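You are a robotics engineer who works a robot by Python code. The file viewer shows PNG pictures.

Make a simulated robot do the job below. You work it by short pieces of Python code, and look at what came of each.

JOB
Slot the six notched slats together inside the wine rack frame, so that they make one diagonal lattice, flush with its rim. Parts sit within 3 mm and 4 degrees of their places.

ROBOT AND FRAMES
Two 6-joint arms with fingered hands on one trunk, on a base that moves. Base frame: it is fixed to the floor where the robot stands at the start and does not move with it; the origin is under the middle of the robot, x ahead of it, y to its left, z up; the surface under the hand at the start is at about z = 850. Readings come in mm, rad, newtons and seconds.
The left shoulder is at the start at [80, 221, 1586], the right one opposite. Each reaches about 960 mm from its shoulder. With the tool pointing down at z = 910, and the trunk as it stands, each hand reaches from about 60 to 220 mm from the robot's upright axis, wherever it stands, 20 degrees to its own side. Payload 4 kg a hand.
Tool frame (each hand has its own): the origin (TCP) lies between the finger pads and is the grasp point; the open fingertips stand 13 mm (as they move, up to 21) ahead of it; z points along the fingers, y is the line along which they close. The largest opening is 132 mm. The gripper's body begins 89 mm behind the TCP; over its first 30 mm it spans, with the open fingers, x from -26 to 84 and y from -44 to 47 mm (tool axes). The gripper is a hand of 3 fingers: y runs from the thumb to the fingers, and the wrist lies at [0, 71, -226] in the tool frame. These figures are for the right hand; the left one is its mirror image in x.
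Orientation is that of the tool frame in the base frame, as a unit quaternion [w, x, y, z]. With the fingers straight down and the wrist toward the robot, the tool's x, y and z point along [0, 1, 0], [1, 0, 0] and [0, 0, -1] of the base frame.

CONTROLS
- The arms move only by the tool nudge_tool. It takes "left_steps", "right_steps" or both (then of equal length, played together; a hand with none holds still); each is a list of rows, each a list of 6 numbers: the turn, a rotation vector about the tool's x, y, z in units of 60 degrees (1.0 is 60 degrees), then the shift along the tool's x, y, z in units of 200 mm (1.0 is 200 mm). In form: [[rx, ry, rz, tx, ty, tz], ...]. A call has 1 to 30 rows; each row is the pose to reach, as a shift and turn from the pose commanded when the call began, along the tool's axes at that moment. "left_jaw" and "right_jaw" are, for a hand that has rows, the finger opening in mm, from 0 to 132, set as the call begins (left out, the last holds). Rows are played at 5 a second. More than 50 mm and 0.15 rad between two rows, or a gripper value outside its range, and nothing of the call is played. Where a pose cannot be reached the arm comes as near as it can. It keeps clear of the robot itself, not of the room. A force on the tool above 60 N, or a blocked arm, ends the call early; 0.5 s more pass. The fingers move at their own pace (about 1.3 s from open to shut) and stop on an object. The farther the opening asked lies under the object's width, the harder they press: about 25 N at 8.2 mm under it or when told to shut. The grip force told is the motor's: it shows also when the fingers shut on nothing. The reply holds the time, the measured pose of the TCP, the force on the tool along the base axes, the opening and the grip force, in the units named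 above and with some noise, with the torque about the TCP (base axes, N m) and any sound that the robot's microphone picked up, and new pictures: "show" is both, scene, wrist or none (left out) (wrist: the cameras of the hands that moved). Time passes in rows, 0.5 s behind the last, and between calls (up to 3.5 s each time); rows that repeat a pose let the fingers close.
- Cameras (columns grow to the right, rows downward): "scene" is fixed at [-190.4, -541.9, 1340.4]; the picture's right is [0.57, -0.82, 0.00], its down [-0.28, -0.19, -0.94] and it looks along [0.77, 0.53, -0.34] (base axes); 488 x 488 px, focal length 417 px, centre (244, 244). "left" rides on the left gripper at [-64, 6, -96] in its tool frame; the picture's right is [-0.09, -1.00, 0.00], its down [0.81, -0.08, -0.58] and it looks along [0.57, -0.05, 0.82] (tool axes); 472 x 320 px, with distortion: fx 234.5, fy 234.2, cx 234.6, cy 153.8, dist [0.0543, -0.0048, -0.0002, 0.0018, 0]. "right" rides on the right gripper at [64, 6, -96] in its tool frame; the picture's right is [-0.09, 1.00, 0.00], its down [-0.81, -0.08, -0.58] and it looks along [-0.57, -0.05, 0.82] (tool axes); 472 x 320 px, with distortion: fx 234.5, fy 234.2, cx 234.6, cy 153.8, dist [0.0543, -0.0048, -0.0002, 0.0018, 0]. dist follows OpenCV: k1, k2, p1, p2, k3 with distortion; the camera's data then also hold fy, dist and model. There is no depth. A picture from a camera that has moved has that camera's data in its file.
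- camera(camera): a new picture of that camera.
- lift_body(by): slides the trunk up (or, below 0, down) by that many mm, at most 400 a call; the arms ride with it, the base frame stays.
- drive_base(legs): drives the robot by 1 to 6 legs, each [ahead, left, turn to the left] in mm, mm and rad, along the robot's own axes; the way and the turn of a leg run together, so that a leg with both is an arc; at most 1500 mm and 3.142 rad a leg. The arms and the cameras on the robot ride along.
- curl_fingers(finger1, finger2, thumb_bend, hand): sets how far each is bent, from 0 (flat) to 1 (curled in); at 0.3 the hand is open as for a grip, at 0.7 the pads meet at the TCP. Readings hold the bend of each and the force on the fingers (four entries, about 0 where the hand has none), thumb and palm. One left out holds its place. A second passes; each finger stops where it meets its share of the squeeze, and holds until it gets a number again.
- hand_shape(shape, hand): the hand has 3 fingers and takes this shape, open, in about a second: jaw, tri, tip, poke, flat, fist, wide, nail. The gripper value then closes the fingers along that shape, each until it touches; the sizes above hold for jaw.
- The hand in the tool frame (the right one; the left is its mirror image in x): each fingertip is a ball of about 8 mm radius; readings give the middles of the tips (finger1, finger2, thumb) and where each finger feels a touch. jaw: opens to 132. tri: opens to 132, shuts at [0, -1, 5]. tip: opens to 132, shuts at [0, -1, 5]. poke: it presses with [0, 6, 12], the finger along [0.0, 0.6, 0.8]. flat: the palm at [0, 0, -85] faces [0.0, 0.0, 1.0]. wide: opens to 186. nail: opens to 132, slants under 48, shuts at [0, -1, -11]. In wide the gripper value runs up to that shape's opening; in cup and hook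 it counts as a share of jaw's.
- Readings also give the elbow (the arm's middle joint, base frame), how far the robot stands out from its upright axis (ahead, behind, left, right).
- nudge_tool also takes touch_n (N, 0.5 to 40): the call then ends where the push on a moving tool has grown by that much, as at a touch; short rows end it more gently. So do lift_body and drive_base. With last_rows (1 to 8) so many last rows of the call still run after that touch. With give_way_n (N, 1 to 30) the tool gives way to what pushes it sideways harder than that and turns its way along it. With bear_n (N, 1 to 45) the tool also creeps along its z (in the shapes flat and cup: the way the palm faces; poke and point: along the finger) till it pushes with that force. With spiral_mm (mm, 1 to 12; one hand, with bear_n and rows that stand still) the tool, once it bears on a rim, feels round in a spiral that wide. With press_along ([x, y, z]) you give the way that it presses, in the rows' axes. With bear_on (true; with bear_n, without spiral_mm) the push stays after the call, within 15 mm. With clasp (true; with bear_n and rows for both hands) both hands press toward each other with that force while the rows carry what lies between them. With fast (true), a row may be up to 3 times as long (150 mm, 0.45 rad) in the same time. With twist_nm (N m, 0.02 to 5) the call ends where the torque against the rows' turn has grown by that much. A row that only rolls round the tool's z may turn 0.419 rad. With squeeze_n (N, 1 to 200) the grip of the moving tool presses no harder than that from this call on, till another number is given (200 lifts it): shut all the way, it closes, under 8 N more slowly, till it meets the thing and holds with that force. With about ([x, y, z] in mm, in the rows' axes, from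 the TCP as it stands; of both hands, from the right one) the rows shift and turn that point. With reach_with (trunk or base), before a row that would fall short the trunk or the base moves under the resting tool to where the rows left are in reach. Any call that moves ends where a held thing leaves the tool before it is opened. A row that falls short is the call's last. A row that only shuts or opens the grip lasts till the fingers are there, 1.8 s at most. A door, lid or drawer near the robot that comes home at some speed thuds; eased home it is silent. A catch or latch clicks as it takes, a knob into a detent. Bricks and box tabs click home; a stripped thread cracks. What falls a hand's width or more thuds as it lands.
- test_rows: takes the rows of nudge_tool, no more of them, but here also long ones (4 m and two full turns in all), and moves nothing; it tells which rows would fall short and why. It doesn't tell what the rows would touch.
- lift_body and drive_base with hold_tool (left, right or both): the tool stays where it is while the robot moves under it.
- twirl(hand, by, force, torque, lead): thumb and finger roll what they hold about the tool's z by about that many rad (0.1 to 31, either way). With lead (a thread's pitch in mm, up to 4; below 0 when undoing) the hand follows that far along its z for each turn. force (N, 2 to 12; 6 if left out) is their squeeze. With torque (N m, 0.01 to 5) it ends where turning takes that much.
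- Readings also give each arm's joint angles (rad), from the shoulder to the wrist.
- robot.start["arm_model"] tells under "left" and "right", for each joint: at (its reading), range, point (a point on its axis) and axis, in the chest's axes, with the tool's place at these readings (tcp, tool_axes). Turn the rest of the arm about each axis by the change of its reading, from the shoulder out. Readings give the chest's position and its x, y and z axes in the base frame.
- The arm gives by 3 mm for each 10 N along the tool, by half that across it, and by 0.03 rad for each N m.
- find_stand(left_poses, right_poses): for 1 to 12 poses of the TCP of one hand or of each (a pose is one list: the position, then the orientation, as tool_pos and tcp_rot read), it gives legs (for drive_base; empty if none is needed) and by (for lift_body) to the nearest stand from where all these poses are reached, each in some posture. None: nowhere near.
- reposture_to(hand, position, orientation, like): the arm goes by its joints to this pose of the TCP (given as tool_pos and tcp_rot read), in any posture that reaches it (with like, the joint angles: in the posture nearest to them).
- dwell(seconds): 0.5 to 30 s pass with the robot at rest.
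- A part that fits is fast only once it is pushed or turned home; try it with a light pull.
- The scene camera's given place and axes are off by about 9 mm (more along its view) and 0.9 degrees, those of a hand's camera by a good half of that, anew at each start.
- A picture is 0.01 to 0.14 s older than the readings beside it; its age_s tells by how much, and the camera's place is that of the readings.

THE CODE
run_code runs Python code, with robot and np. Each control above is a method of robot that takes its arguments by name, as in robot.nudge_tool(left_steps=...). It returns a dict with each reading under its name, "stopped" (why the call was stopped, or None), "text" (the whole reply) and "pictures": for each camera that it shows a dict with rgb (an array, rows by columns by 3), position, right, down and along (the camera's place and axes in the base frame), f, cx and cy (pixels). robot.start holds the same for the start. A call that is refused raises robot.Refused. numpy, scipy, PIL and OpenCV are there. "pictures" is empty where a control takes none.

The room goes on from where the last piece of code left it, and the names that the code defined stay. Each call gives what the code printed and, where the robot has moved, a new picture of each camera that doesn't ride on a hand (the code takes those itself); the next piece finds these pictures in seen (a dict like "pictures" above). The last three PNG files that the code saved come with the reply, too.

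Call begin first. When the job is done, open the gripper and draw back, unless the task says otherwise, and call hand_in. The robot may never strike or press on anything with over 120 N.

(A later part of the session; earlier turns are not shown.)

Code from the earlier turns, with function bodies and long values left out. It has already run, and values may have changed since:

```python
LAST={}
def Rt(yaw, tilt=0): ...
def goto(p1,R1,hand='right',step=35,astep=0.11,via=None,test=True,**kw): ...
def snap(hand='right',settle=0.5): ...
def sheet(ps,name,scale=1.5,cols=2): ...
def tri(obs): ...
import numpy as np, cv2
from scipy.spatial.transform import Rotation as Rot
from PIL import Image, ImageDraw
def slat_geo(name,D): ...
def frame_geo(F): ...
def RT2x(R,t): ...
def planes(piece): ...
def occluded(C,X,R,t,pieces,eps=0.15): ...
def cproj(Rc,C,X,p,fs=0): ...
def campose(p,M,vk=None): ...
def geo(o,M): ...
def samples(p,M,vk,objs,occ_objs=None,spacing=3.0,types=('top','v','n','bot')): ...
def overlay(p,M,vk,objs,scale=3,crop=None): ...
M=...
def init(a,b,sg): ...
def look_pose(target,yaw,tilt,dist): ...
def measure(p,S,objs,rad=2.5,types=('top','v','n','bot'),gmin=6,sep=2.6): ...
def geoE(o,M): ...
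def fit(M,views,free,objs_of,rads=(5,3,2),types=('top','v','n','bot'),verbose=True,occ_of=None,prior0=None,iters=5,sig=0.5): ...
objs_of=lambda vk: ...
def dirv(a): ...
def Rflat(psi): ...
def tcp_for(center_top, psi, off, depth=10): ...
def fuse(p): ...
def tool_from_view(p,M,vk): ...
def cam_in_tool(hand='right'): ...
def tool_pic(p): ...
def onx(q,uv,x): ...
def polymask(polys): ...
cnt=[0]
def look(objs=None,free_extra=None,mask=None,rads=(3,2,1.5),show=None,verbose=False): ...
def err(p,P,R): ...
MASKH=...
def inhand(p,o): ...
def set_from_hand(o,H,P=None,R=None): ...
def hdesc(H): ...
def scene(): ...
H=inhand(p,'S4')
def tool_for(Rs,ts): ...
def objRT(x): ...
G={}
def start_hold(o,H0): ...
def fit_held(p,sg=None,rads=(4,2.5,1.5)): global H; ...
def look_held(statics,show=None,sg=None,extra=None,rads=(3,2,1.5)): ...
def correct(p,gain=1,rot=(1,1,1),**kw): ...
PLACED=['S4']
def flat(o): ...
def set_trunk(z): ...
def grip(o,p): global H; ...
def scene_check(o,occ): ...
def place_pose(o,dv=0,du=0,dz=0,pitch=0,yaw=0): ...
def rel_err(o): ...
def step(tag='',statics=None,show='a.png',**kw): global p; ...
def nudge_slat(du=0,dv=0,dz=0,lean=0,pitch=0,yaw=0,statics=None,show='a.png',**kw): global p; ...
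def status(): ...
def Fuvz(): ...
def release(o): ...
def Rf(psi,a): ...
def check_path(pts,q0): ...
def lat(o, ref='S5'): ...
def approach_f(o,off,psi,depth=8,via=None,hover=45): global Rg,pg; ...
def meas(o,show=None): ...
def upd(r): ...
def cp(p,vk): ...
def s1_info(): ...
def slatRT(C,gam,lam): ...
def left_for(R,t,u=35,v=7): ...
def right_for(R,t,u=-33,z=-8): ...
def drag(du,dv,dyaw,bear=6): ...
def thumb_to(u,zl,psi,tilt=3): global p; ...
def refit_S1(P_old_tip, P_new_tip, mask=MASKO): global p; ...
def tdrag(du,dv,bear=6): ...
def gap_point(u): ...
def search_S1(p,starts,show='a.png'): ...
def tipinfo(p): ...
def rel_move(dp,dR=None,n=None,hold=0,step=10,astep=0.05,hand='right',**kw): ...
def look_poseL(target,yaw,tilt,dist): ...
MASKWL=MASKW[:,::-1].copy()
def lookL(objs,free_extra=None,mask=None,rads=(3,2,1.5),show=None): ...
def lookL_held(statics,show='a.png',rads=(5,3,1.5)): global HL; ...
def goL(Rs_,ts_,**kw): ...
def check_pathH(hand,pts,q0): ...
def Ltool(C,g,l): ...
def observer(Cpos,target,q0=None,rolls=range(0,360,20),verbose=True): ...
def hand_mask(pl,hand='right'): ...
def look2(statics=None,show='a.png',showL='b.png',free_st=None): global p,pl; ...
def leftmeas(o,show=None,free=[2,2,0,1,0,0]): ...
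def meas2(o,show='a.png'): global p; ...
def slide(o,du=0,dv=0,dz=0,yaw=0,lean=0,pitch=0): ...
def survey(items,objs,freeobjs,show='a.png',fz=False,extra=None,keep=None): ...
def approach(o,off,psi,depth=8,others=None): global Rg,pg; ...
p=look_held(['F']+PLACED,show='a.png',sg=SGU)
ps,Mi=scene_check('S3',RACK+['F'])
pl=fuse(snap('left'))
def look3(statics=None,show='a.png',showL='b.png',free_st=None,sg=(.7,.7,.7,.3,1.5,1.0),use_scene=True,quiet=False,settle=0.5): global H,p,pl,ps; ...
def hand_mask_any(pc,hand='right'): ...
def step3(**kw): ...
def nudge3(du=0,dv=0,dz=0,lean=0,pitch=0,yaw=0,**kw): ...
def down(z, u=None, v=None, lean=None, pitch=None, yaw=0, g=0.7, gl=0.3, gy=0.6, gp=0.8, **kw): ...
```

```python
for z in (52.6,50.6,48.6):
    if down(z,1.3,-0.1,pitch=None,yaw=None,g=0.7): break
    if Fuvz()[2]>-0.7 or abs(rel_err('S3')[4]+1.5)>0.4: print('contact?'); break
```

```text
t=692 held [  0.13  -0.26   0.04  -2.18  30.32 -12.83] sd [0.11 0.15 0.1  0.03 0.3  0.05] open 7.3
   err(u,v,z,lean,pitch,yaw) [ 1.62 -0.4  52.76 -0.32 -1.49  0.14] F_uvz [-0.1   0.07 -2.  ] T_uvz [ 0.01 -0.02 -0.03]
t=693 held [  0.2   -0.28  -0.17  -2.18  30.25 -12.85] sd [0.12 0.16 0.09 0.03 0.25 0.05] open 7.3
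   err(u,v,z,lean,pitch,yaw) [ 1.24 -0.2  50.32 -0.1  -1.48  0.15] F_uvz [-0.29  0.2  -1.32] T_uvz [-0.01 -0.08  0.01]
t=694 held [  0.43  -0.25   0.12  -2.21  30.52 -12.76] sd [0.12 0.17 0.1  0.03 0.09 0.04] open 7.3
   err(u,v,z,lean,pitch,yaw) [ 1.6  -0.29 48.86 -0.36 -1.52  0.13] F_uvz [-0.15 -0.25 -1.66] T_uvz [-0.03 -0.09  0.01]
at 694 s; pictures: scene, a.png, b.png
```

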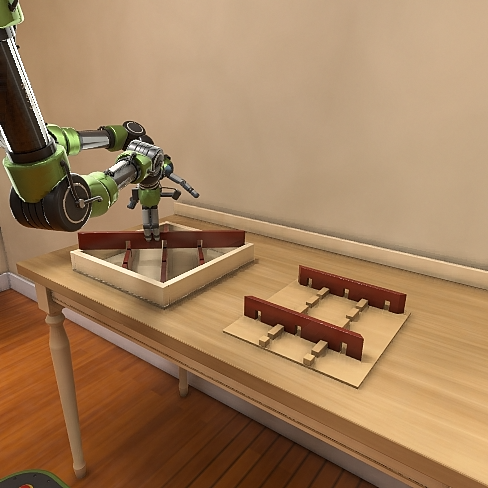

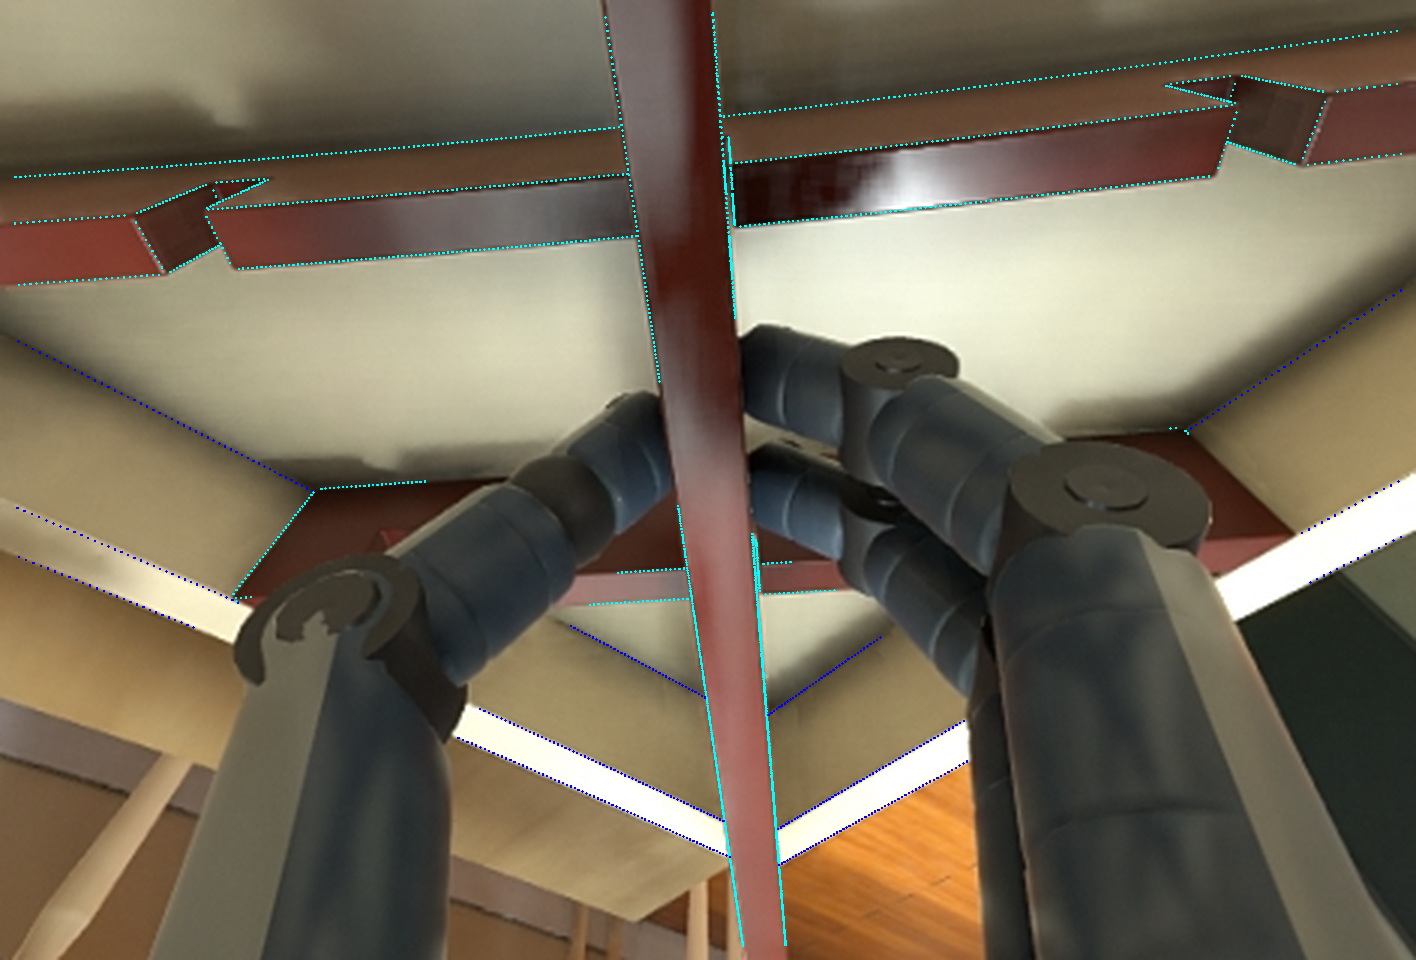

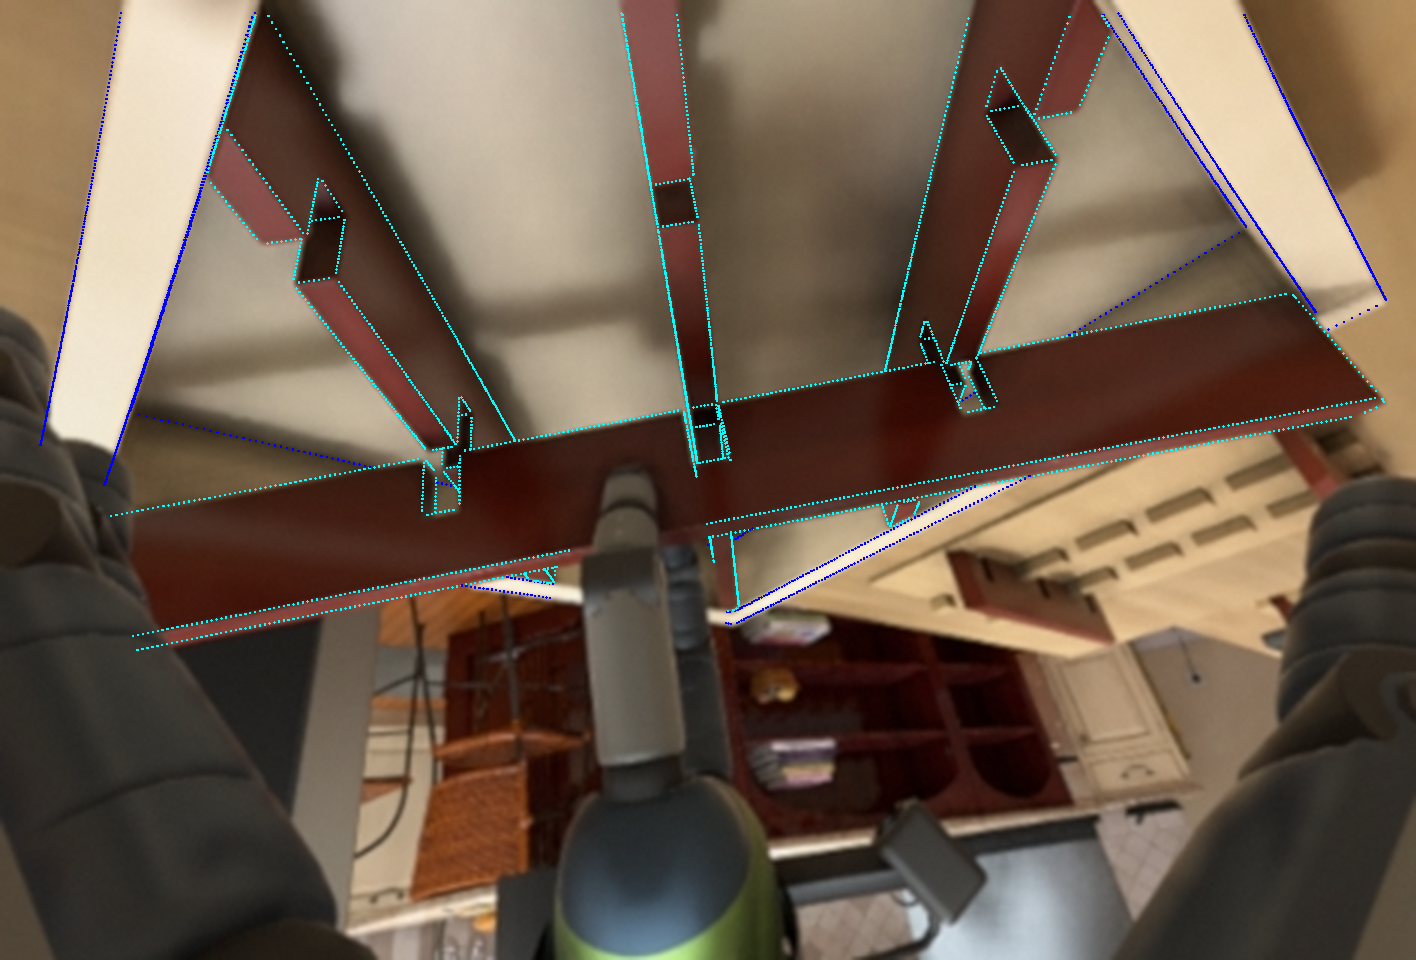

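```python
for z,u in ((46.6,1.1),(45.2,0.4)):
    if down(z,u,-0.2,pitch=None,yaw=None,g=0.7): break
    if Fuvz()[2]>-0.7 or abs(rel_err('S3')[4]+1.5)>0.4: print('contact?'); break
```

```text
t=695 held [  0.48  -0.21   0.15  -2.17  30.63 -12.74] sd [0.12 0.18 0.1  0.03 0.12 0.04] open 7.3
   err(u,v,z,lean,pitch,yaw) [ 0.91 -0.25 46.32 -0.39 -1.45  0.11] F_uvz [ 0.01  0.03 -1.31] T_uvz [ 0.01 -0.06 -0.03]
t=697 held [  0.48  -0.2   -0.03  -2.23  30.82 -12.6 ] sd [0.14 0.2  0.1  0.03 0.15 0.04] open 7.3
   err(u,v,z,lean,pitch,yaw) [ 0.28 -0.01 44.88 -0.23 -1.52  0.1 ] F_uvz [-0.12  0.18 -1.96] T_uvz [-0.04 -0.07 -0.03]
at 697 s; pictures: scene, a.png, b.png
```

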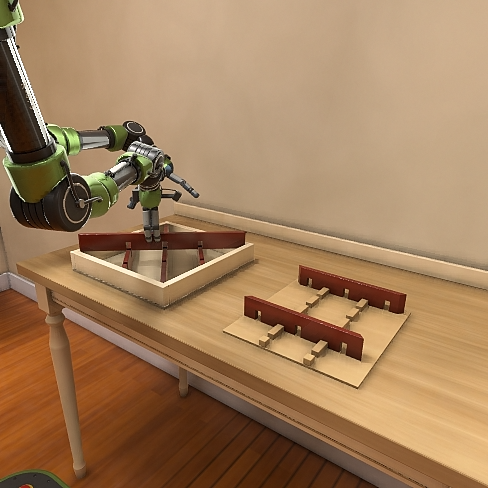

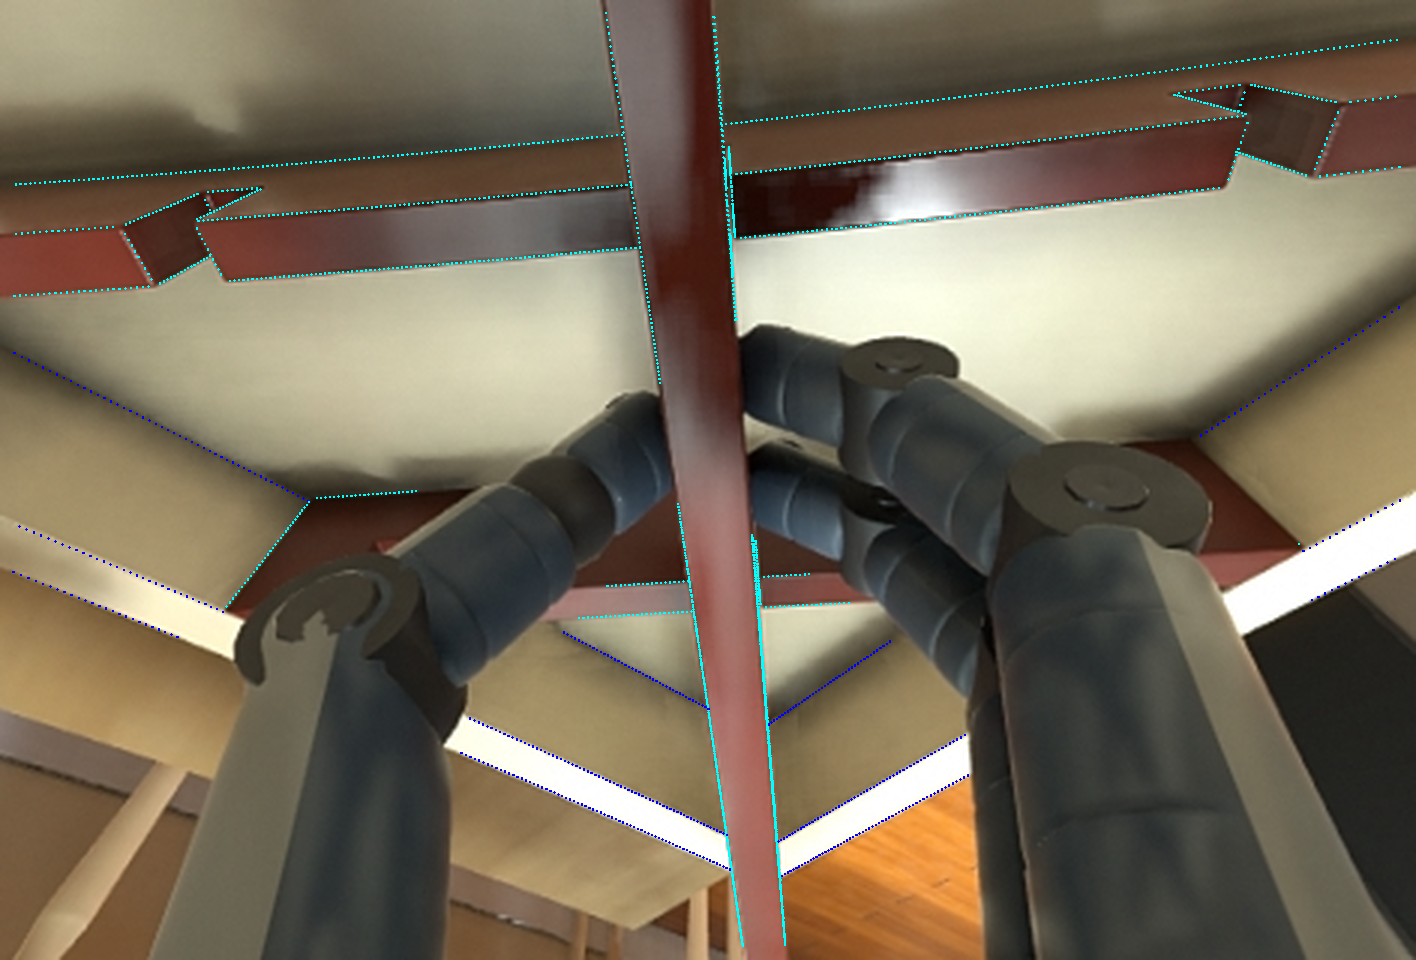

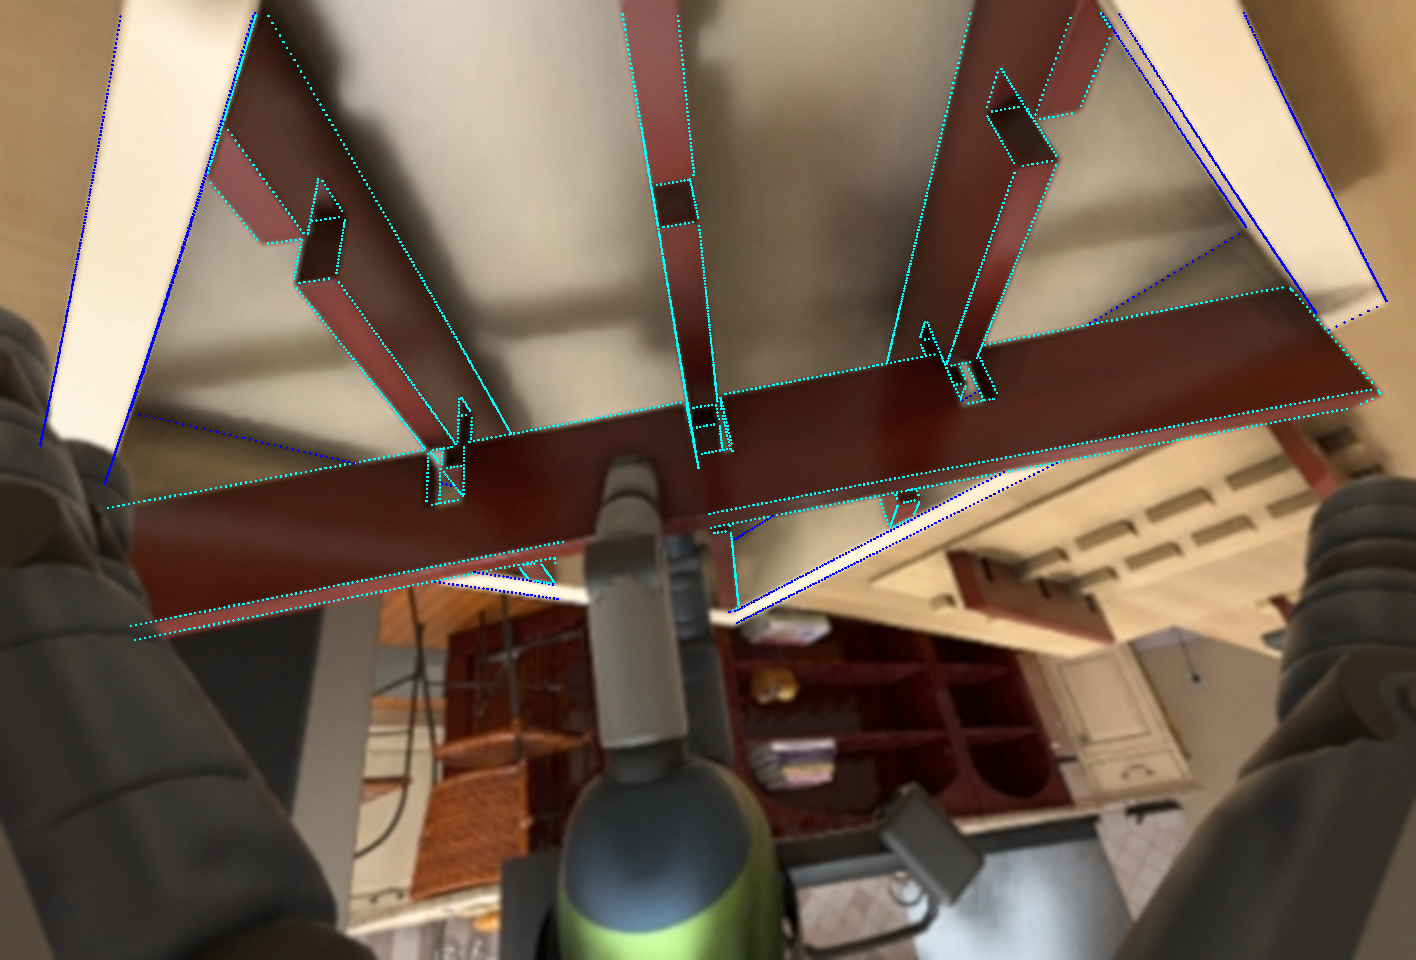

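```python
for z in (42.5,40):
    if down(z,0.3,-0.2,pitch=None,yaw=None,g=0.5): break
    if Fuvz()[2]>-0.7 or abs(rel_err('S3')[4]+1.5)>0.4: print('contact?'); break
```

```text
t=698 held [  0.53  -0.15  -0.12  -2.3   31.2  -12.68] sd [0.14 0.21 0.1  0.03 0.15 0.04] open 7.3
   err(u,v,z,lean,pitch,yaw) [ 0.3   0.1  42.65 -0.13 -1.57  0.05] F_uvz [ 0.06  0.33 -1.46] T_uvz [-0.03 -0.06 -0.01]
t=700 held [  0.53  -0.14  -0.02  -2.29  31.34 -12.63] sd [0.12 0.18 0.1  0.03 0.15 0.04] open 7.3
   err(u,v,z,lean,pitch,yaw) [-0.35  0.21 39.94 -0.25 -1.6   0.03] F_uvz [-0.15 -0.35 -1.79] T_uvz [ 0.   -0.04  0.04]
at 700 s; pictures: scene, a.png, b.png
```

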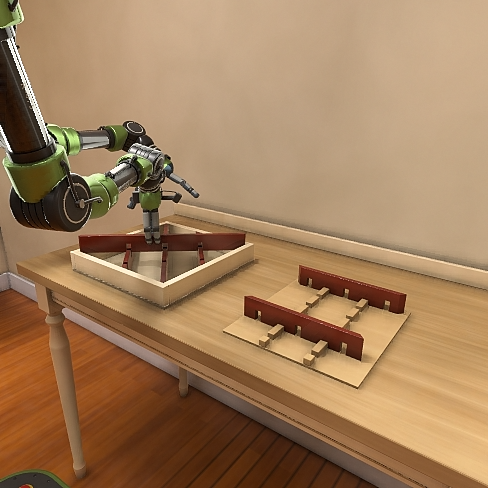

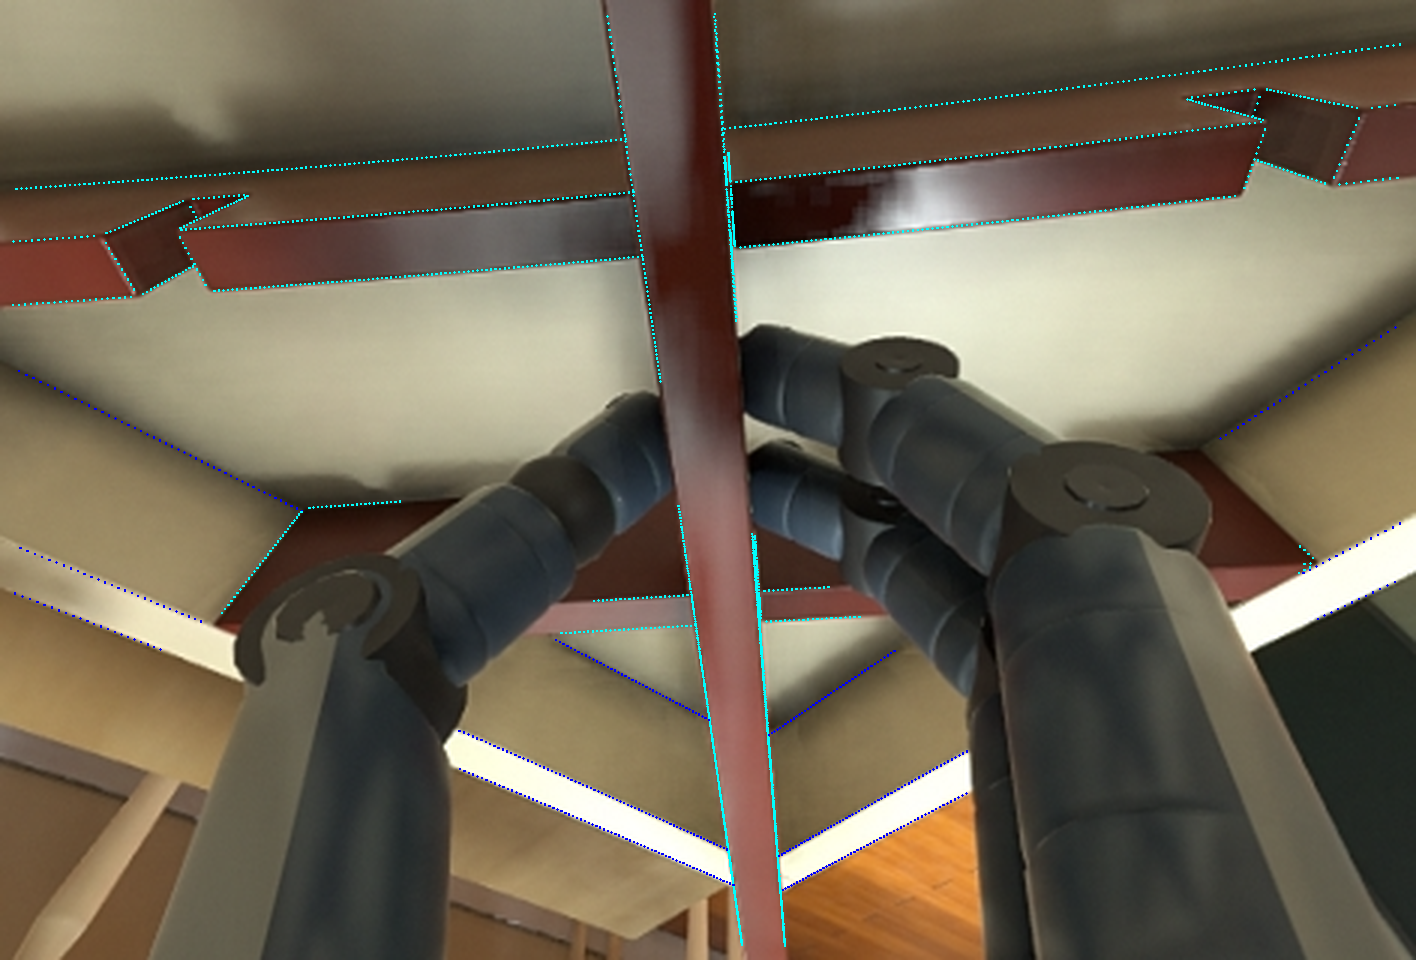

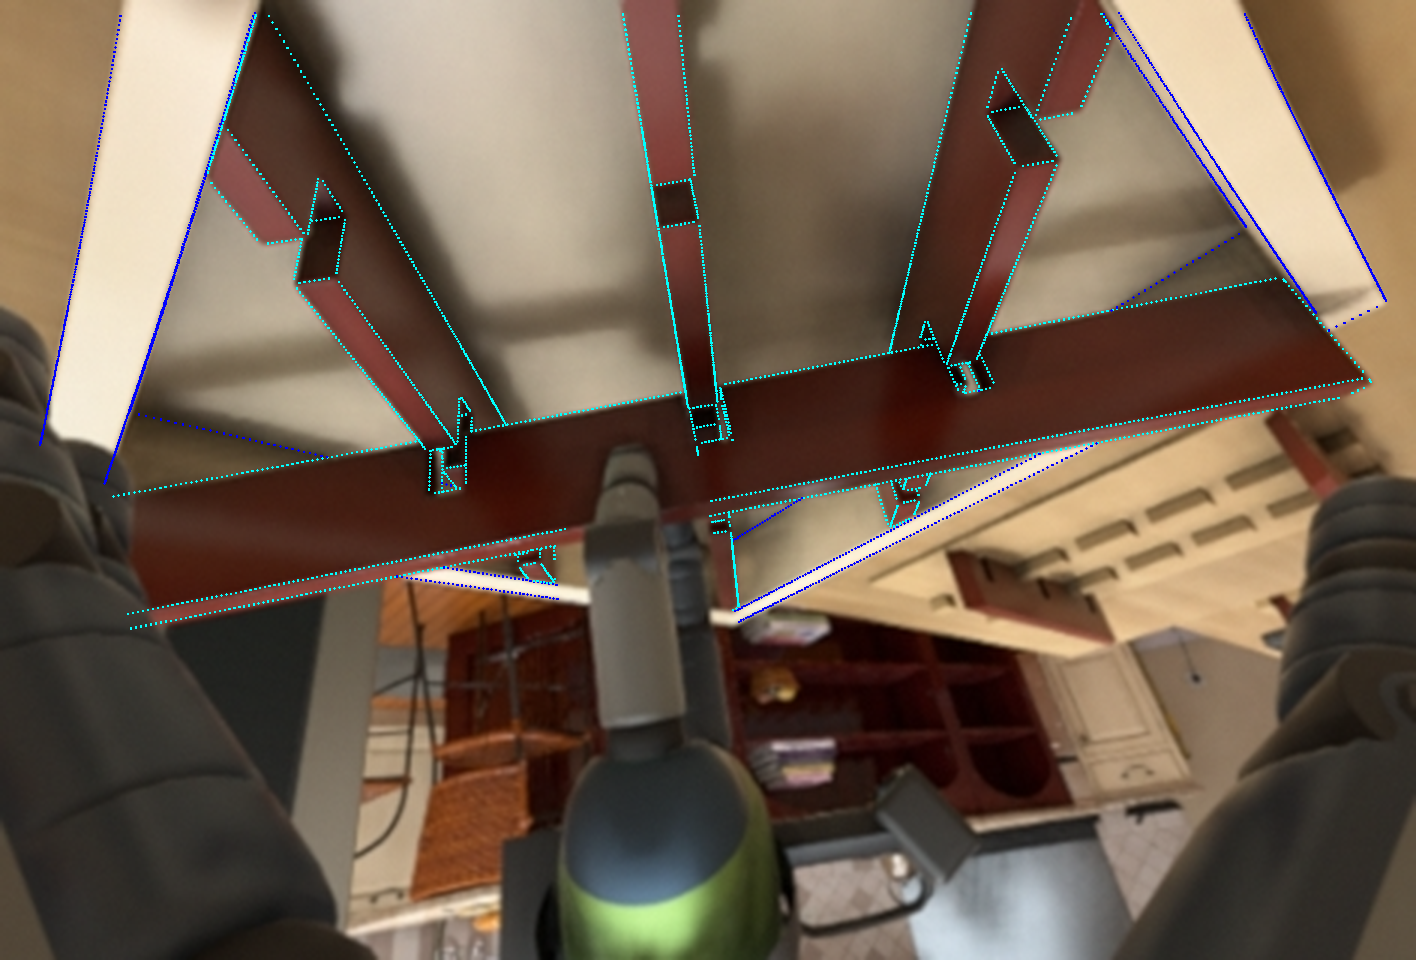

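```python
FS=lambda: {o:[.4,.4,0,.1,0.5,0] for o in PLACED}
def lowers():
    for o in PLACED: print('     ',o,'in S5 axes',lat(o),'lean',round(M[o][4],2),end=';')
    print()
look3(free_st=FS()); lowers()
for z,pt in ((37,-1.0),(33,-0.5),(29,-0.4)):
    st=down(z,0.3,-0.2,pitch=pt,yaw=0,g=0.4,gy=0.4,free_st=FS()); lowers()
    if st or Fuvz()[2]>-0.5: print('contact?'); break
```

```text
t=700 held [  0.55  -0.11  -0.14  -2.28  31.4  -12.77] sd [0.14 0.22 0.11 0.03 0.16 0.05] open 7.3
   err(u,v,z,lean,pitch,yaw) [-0.28  0.32 40.08 -0.15 -1.57  0.06] F_uvz [ 0.19  0.33 -1.82] T_uvz [ 0.01 -0.05  0.  ]
      S4 in S5 axes [-0.01 -0.72 -0.01] lean 0.29;      S5 in S5 axes [-0.26 -0.68  0.04] lean 0.59;      S1 in S5 axes [ 0.24 -1.6   0.01] lean 0.41;
t=702 held [  0.43  -0.22   0.12  -2.85  31.26 -14.82] sd [0.18 0.27 0.14 0.04 0.12 0.05] open 7.2
   err(u,v,z,lean,pitch,yaw) [ 1.16 -0.16 39.04 -0.29 -1.75  0.14] F_uvz [-1.69  0.23 -0.71] T_uvz [ 0.02 -0.11  0.04]
      S4 in S5 axes [ 0.09 -0.68  0.01] lean 0.46;      S5 in S5 axes [-0.06 -0.56  0.02] lean 0.89;      S1 in S5 axes [ 0.4  -2.39  0.05] lean 0.31;
STOP: stopped in row 4 (right hand): the force on the tool changed by as much as was asked; the commanded pose now lies on the row's line, as far along as the tool got
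t=704 held [  0.46  -0.18   0.15  -4.08  30.88 -14.94] sd [0.25 0.31 0.14 0.04 0.12 0.05] open 7.1
   err(u,v,z,lean,pitch,yaw) [ 2.03 -0.29 36.56 -0.51 -2.48  0.15] F_uvz [-1.81  0.6  -0.78] T_uvz [ 0.02 -0.13  0.01]
      S4 in S5 axes [ 0.12 -0.67  0.03] lean 0.49;      S5 in S5 axes [-0.01 -0.62  0.02] lean 0.77;      S1 in S5 axes [ 0.5  -2.68  0.11] lean 0.19;
contact?
at 704 s; pictures: scene, a.png, b.png
```

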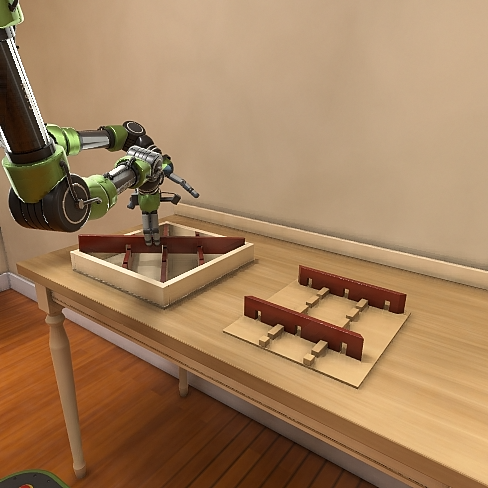

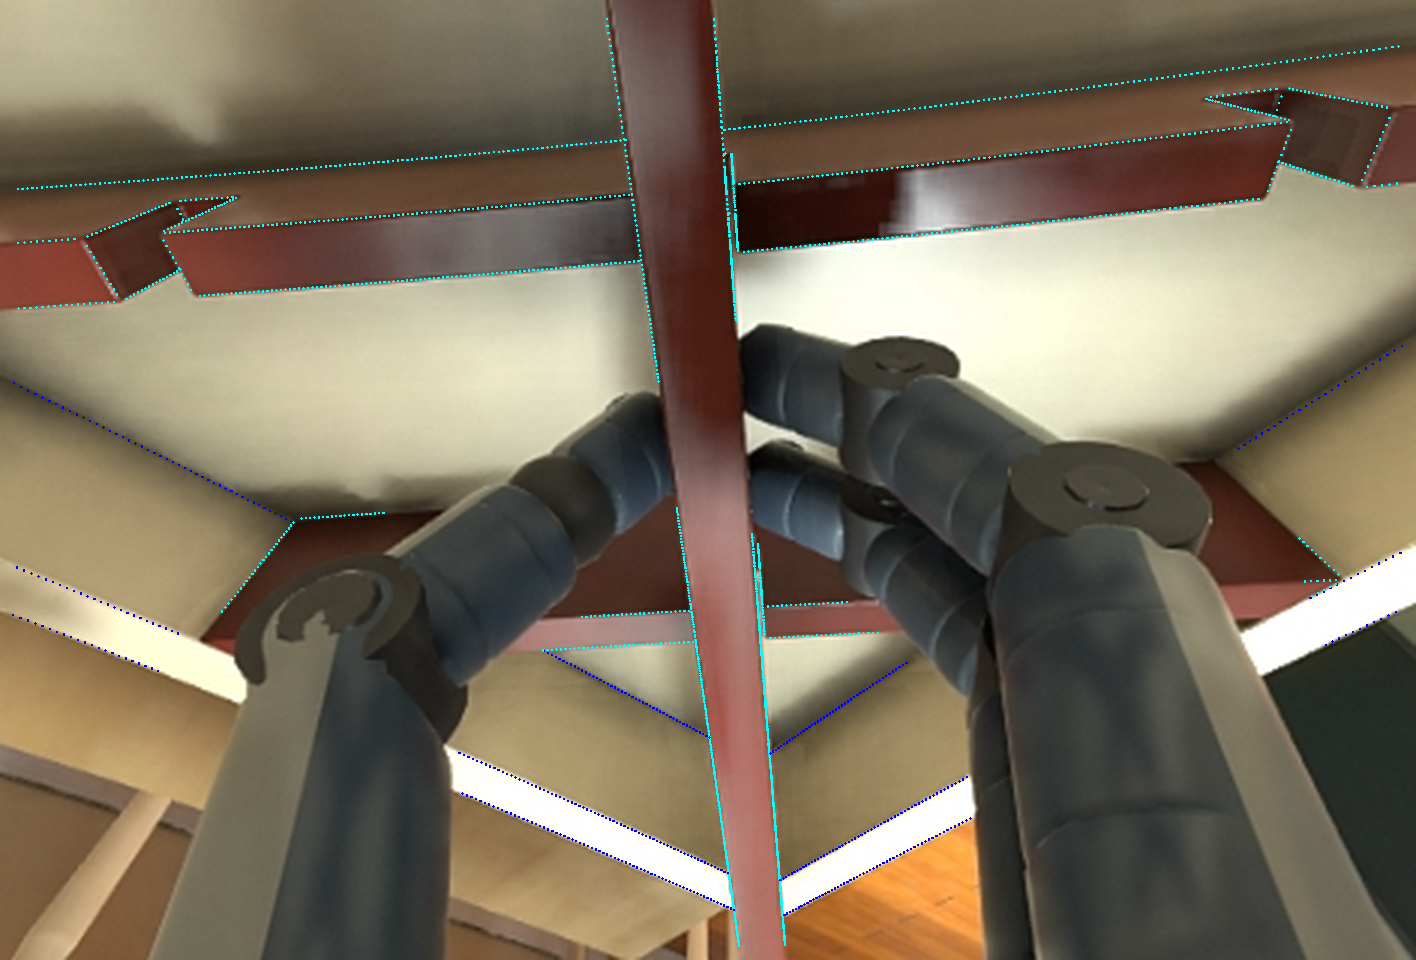

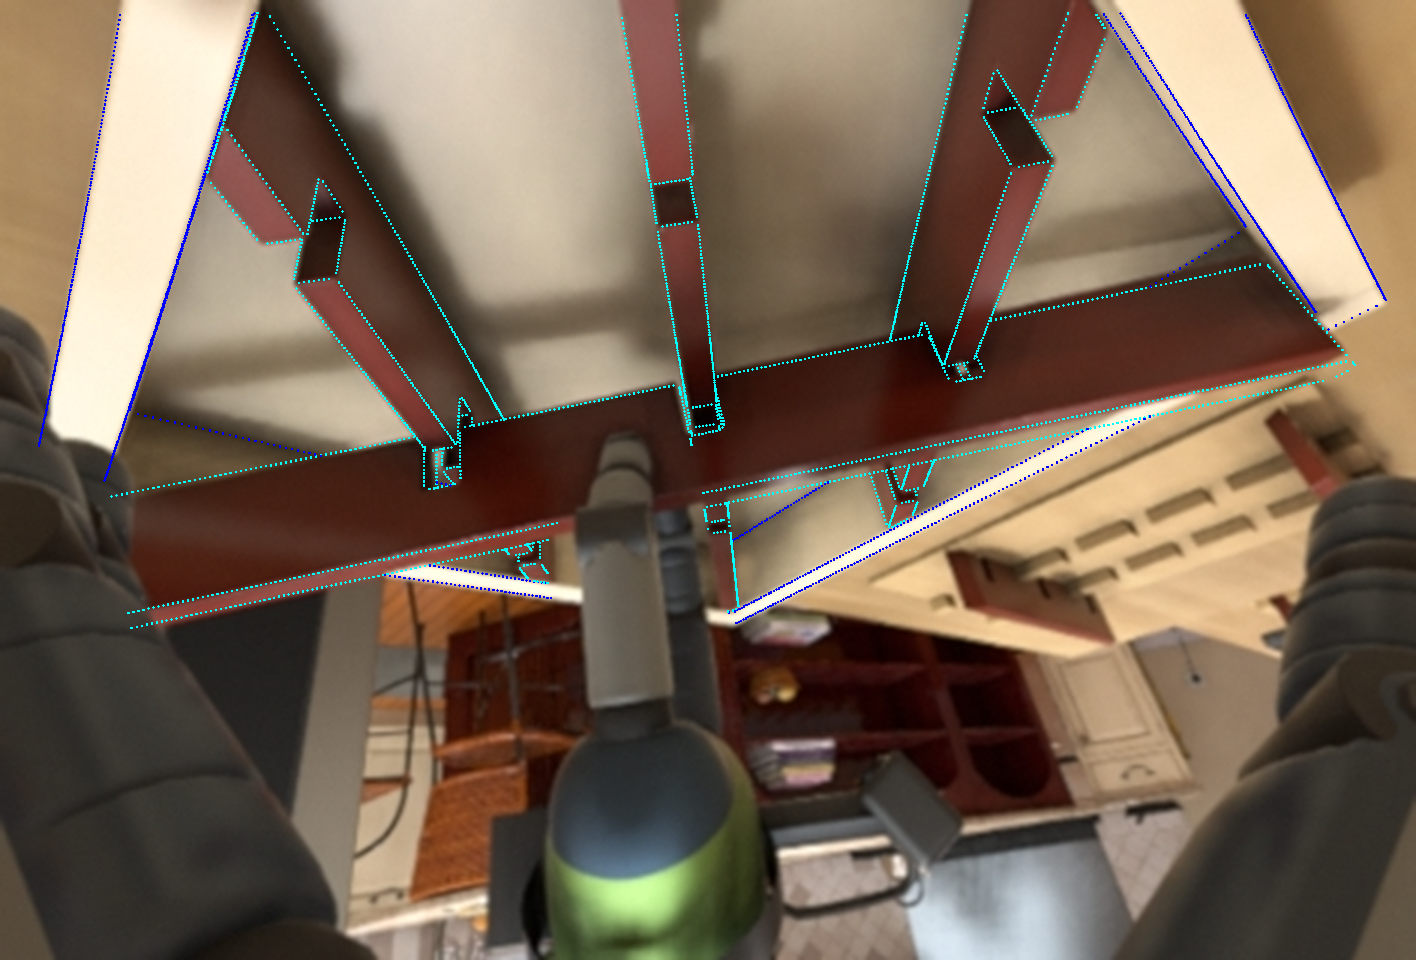

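```python
def to_grip(o):
    R,t=objRT(M[o]); org=G['x'][6:9].copy(); x=M[o]
    return np.r_[t+R@org,x[3],x[4]+180,x[5],org,0]
def from_grip(x): return RT2x(*objRT(x))
def set_org(u=None,z=None):
    global H
    if u is not None: G['x'][6]=u
    if z is not None: G['x'][8]=z
    G['x0']=G['x'].copy(); H=objRT(G['x'])
def look3(statics=None,show='a.png',showL='b.png',free_st=None,sg=(.5,.5,.4,.3,1.0,1.0),use_scene=True,quiet=False,settle=0.5,keep=0.85):
    global p,pl,H,ps
    statics=statics or ['F']+PLACED; o=G['o']; org0=G['x'][6:9].copy()
    p=fuse(snap(settle=settle)); p['mask']=MASKH
    pl=fuse(snap('left',settle=0)); pl['mask']=MASKWL|hand_mask(pl)
    fit_held(p,[0.1,1.5,0.1,1,0.3,0.5])
    cnt[0]+=2; vr='k%d'%(cnt[0]-1); vl='k%d'%cnt[0]; p['vk']=vr; pl['vk']=vl
    P,R=tool_from_view(p,M,vr); set_from_hand(o,H,P,R)
    sR=[.45,.45,.45,1.1,1.1,1.1]; sL=[.6,.6,.6,1.5,1.5,1.5]
    fit(M,{vr:p},{'v_'+vr:sR},lambda k:statics,rads=(3,2),verbose=False,occ_of=lambda k:[o])
    fit(M,{vl:pl},{'v_'+vl:sL},lambda k:statics,rads=(3,2),verbose=False,occ_of=lambda k:[o])
    P,R=tool_from_view(p,M,vr); set_from_hand(o,H,P,R); M[o]=to_grip(o); x0=M[o].copy()
    vs={vl:pl,vr:p}
    if use_scene: ps=scene(); ps['mask']=hand_mask_any(ps); vs['s1']=ps
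    fit(M,{k:v for k,v in vs.items() if k!=vr},{o:[.02,.02,.1,.02,.05,1.5]},lambda k:[o],rads=(5,3),verbose=False,occ_of=lambda k:statics,types=('bot','v'))
    fr={'v_'+vl:sL,'v_'+vr:sR,o:list(sg)}; fr.update(free_st or {})
    x0[5]=M[o][5]
    SD,det=fit(M,vs,fr,lambda k:[o] if k=='s1' else statics+[o],rads=(2,1.5,1.5),verbose=False,occ_of=lambda k:statics+[o],prior0={o:x0})
    M[o]=from_grip(M[o])
    p['P'],p['R']=tool_from_view(p,M,vr); p['SD']=SD; p['det']=det
    H=inhand(p,o); start_hold(o,H); raw=G['x'][[6,8]].copy()
    set_org(*(keep*org0[[0,2]]+(1-keep)*raw))
    if not quiet:
        print('t=%.0f held'%LAST['clock'],G['x'][[1,3,4,5]],'org',raw,'open',LAST['right_opening']); status()
    if show: Image.fromarray(overlay(p,M,vr,statics+[o],3)).save(show)
    if showL: Image.fromarray(overlay(pl,M,vl,statics+[o],3)).save(showL)
    return p
set_org(30.3,-12.8)
for o in PLACED: M[o][4]=0
look3(free_st=FS()); lowers()
nudge3(du=-1.3,n=2,free_st=FS()); lowers()
```

```text
t=705 held [ 0.34 -0.22 -0.39 -4.91] org [ 29.99 -12.82] open 7.1
   err(u,v,z,lean,pitch,yaw) [ 3.55 -0.01 34.04  0.03 -3.32  0.22] F_uvz [-1.69  0.78 -0.5 ] T_uvz [ 0.05 -0.09 -0.02]
      S4 in S5 axes [ 0.11 -0.8   0.04] lean 0.26;      S5 in S5 axes [ 0.02 -0.72  0.04] lean 0.61;      S1 in S5 axes [ 0.51 -2.57  0.12] lean 0.04;
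t=706 held [ 0.6  -0.1  -0.79 -5.04] org [ 30.14 -12.63] open 7.1
   err(u,v,z,lean,pitch,yaw) [ 3.01  0.01 33.68  0.51 -3.42  0.11] F_uvz [ 0.23  1.2  -1.05] T_uvz [ 0.04 -0.11  0.01]
      S4 in S5 axes [ 0.15 -0.7   0.03] lean 0.46;      S5 in S5 axes [-0.25 -0.41 -0.03] lean 0.84;      S1 in S5 axes [ 0.5  -2.45  0.12] lean 0.37;
at 706 s; pictures: scene, a.png, b.png
```

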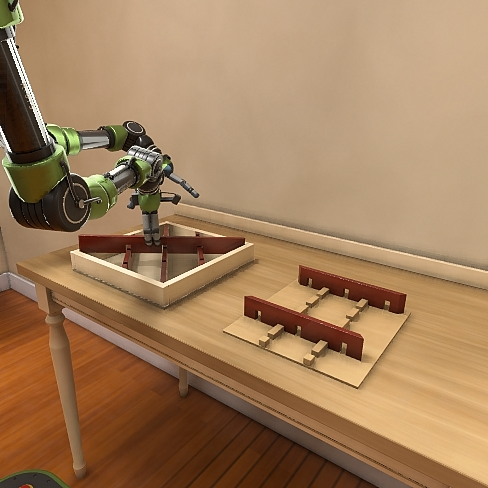

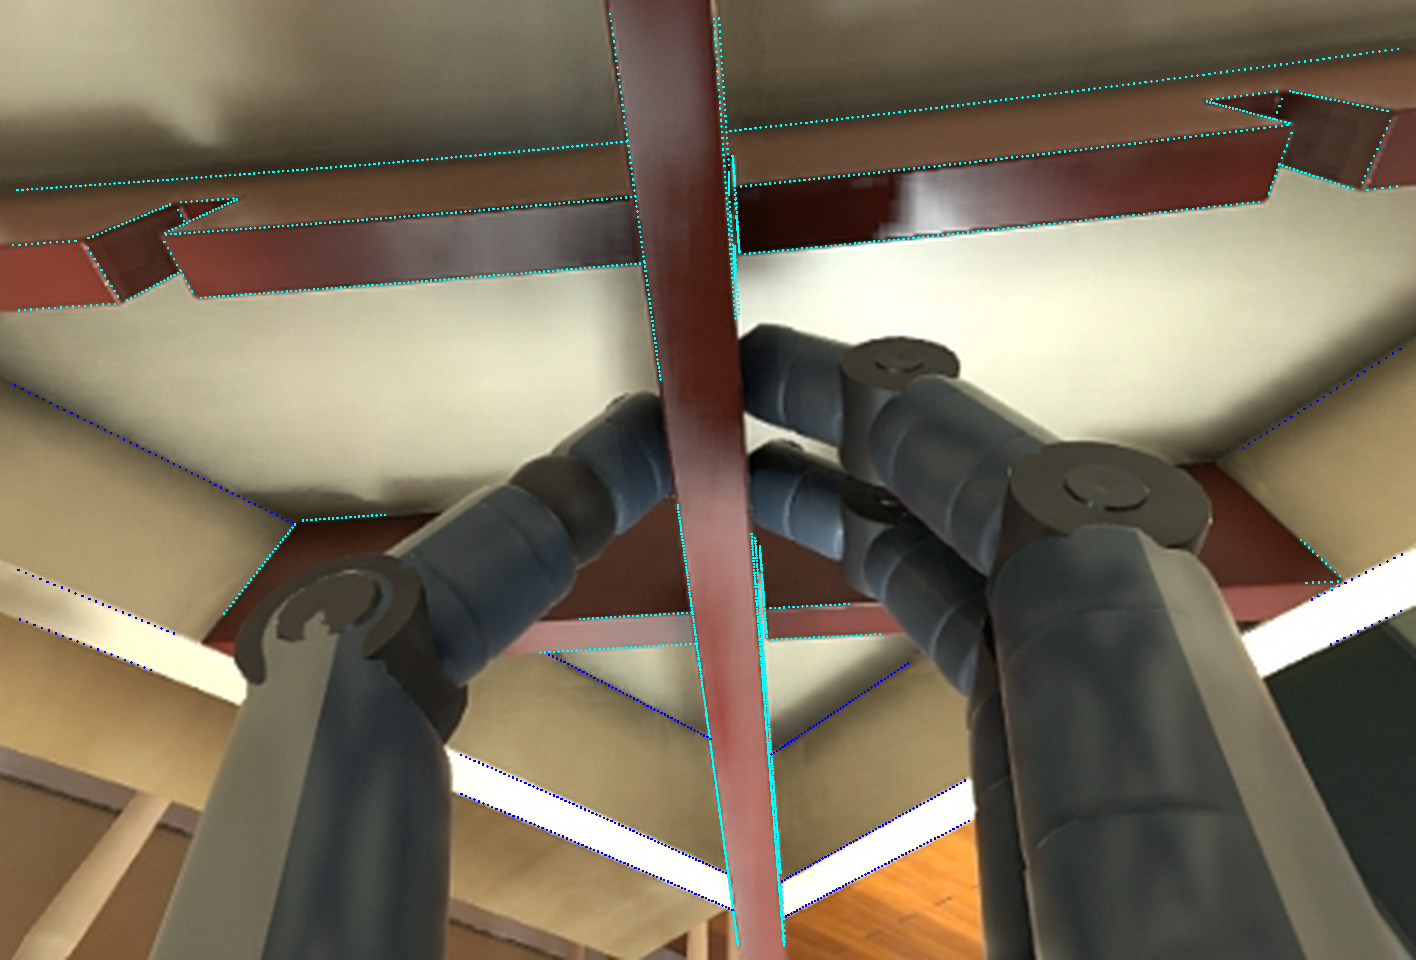

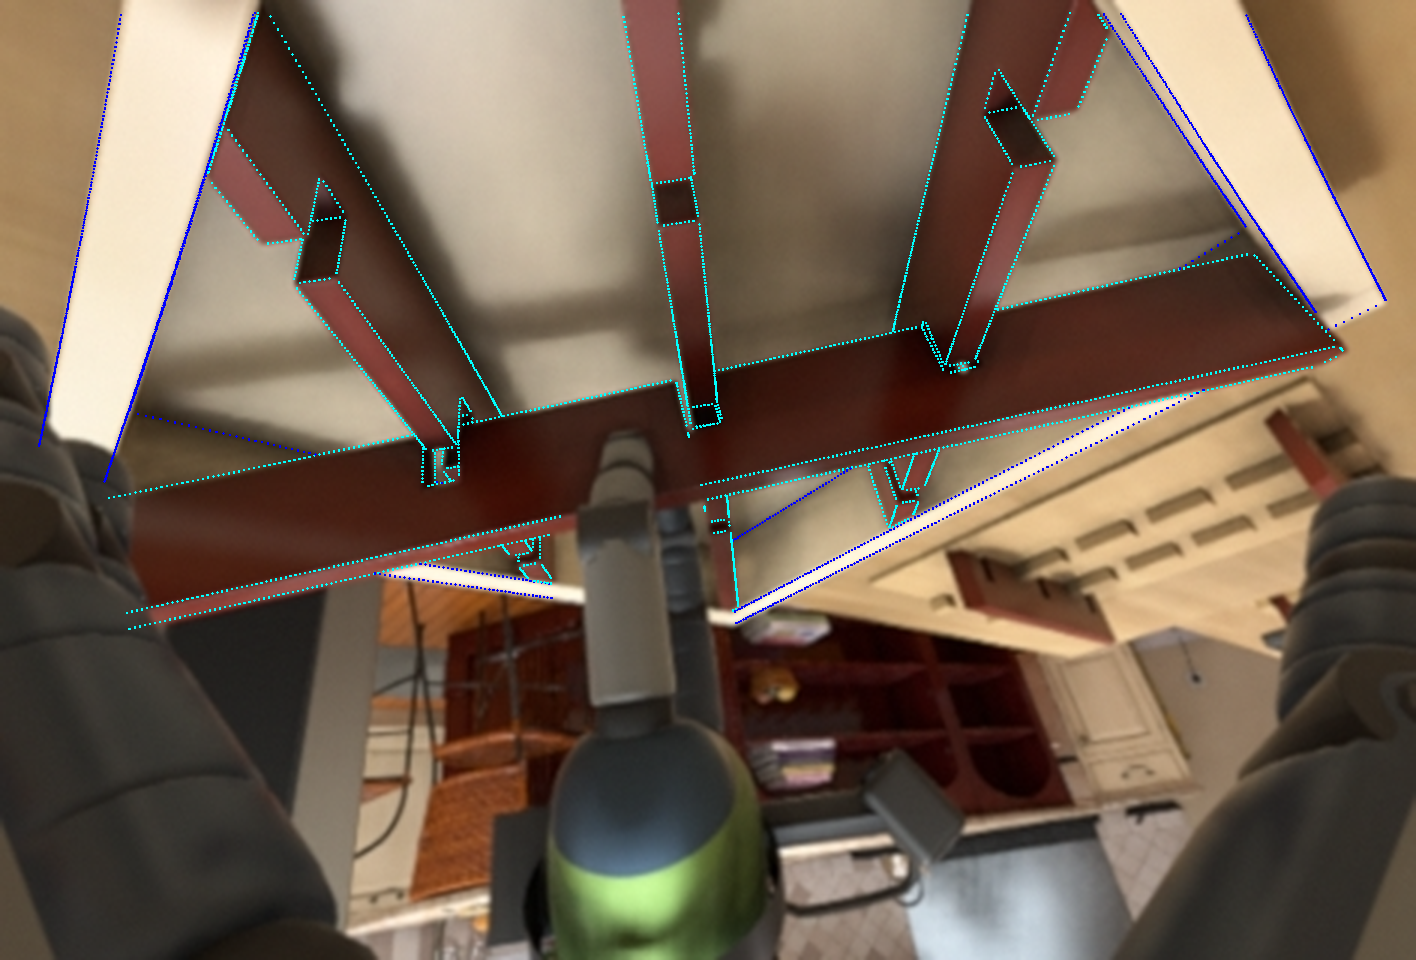

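```python
nudge3(du=-0.5,dv=0.5,n=2,free_st=FS()); lowers()
for i in range(3):
    h0=G['x'][5]
    st=nudge3(pitch=0.9,du=-0.1,n=3,free_st=FS()); lowers()
    if st or abs(G['x'][5]-h0)>0.5 or np.abs(Fuvz()[:2]).max()>1.3: print('check'); break
```

```text
t=707 held [ 0.67  0.05 -0.46 -5.15] org [ 30.31 -12.76] open 7.1
   err(u,v,z,lean,pitch,yaw) [ 2.21  0.77 33.65  0.19 -3.25 -0.06] F_uvz [-0.75  0.15 -0.84] T_uvz [ 0.03 -0.13  0.01]
      S4 in S5 axes [ 0.14 -0.55  0.03] lean 0.64;      S5 in S5 axes [-0.33 -0.34 -0.04] lean 0.92;      S1 in S5 axes [ 0.52 -2.78  0.14] lean 0.2;
t=708 held [ 0.49 -0.25  0.11 -5.93] org [ 30.49 -12.78] open 7.1
   err(u,v,z,lean,pitch,yaw) [ 2.01 -0.01 33.61 -0.15 -3.19  0.14] F_uvz [-1.59  0.14 -0.97] T_uvz [ 0.01 -0.11  0.04]
      S4 in S5 axes [ 0.08 -0.43  0.04] lean 0.73;      S5 in S5 axes [-0.48 -0.29 -0.02] lean 0.92;      S1 in S5 axes [ 0.43 -2.77  0.13] lean 0.06;
check
at 708 s; pictures: scene, a.png, b.png
```

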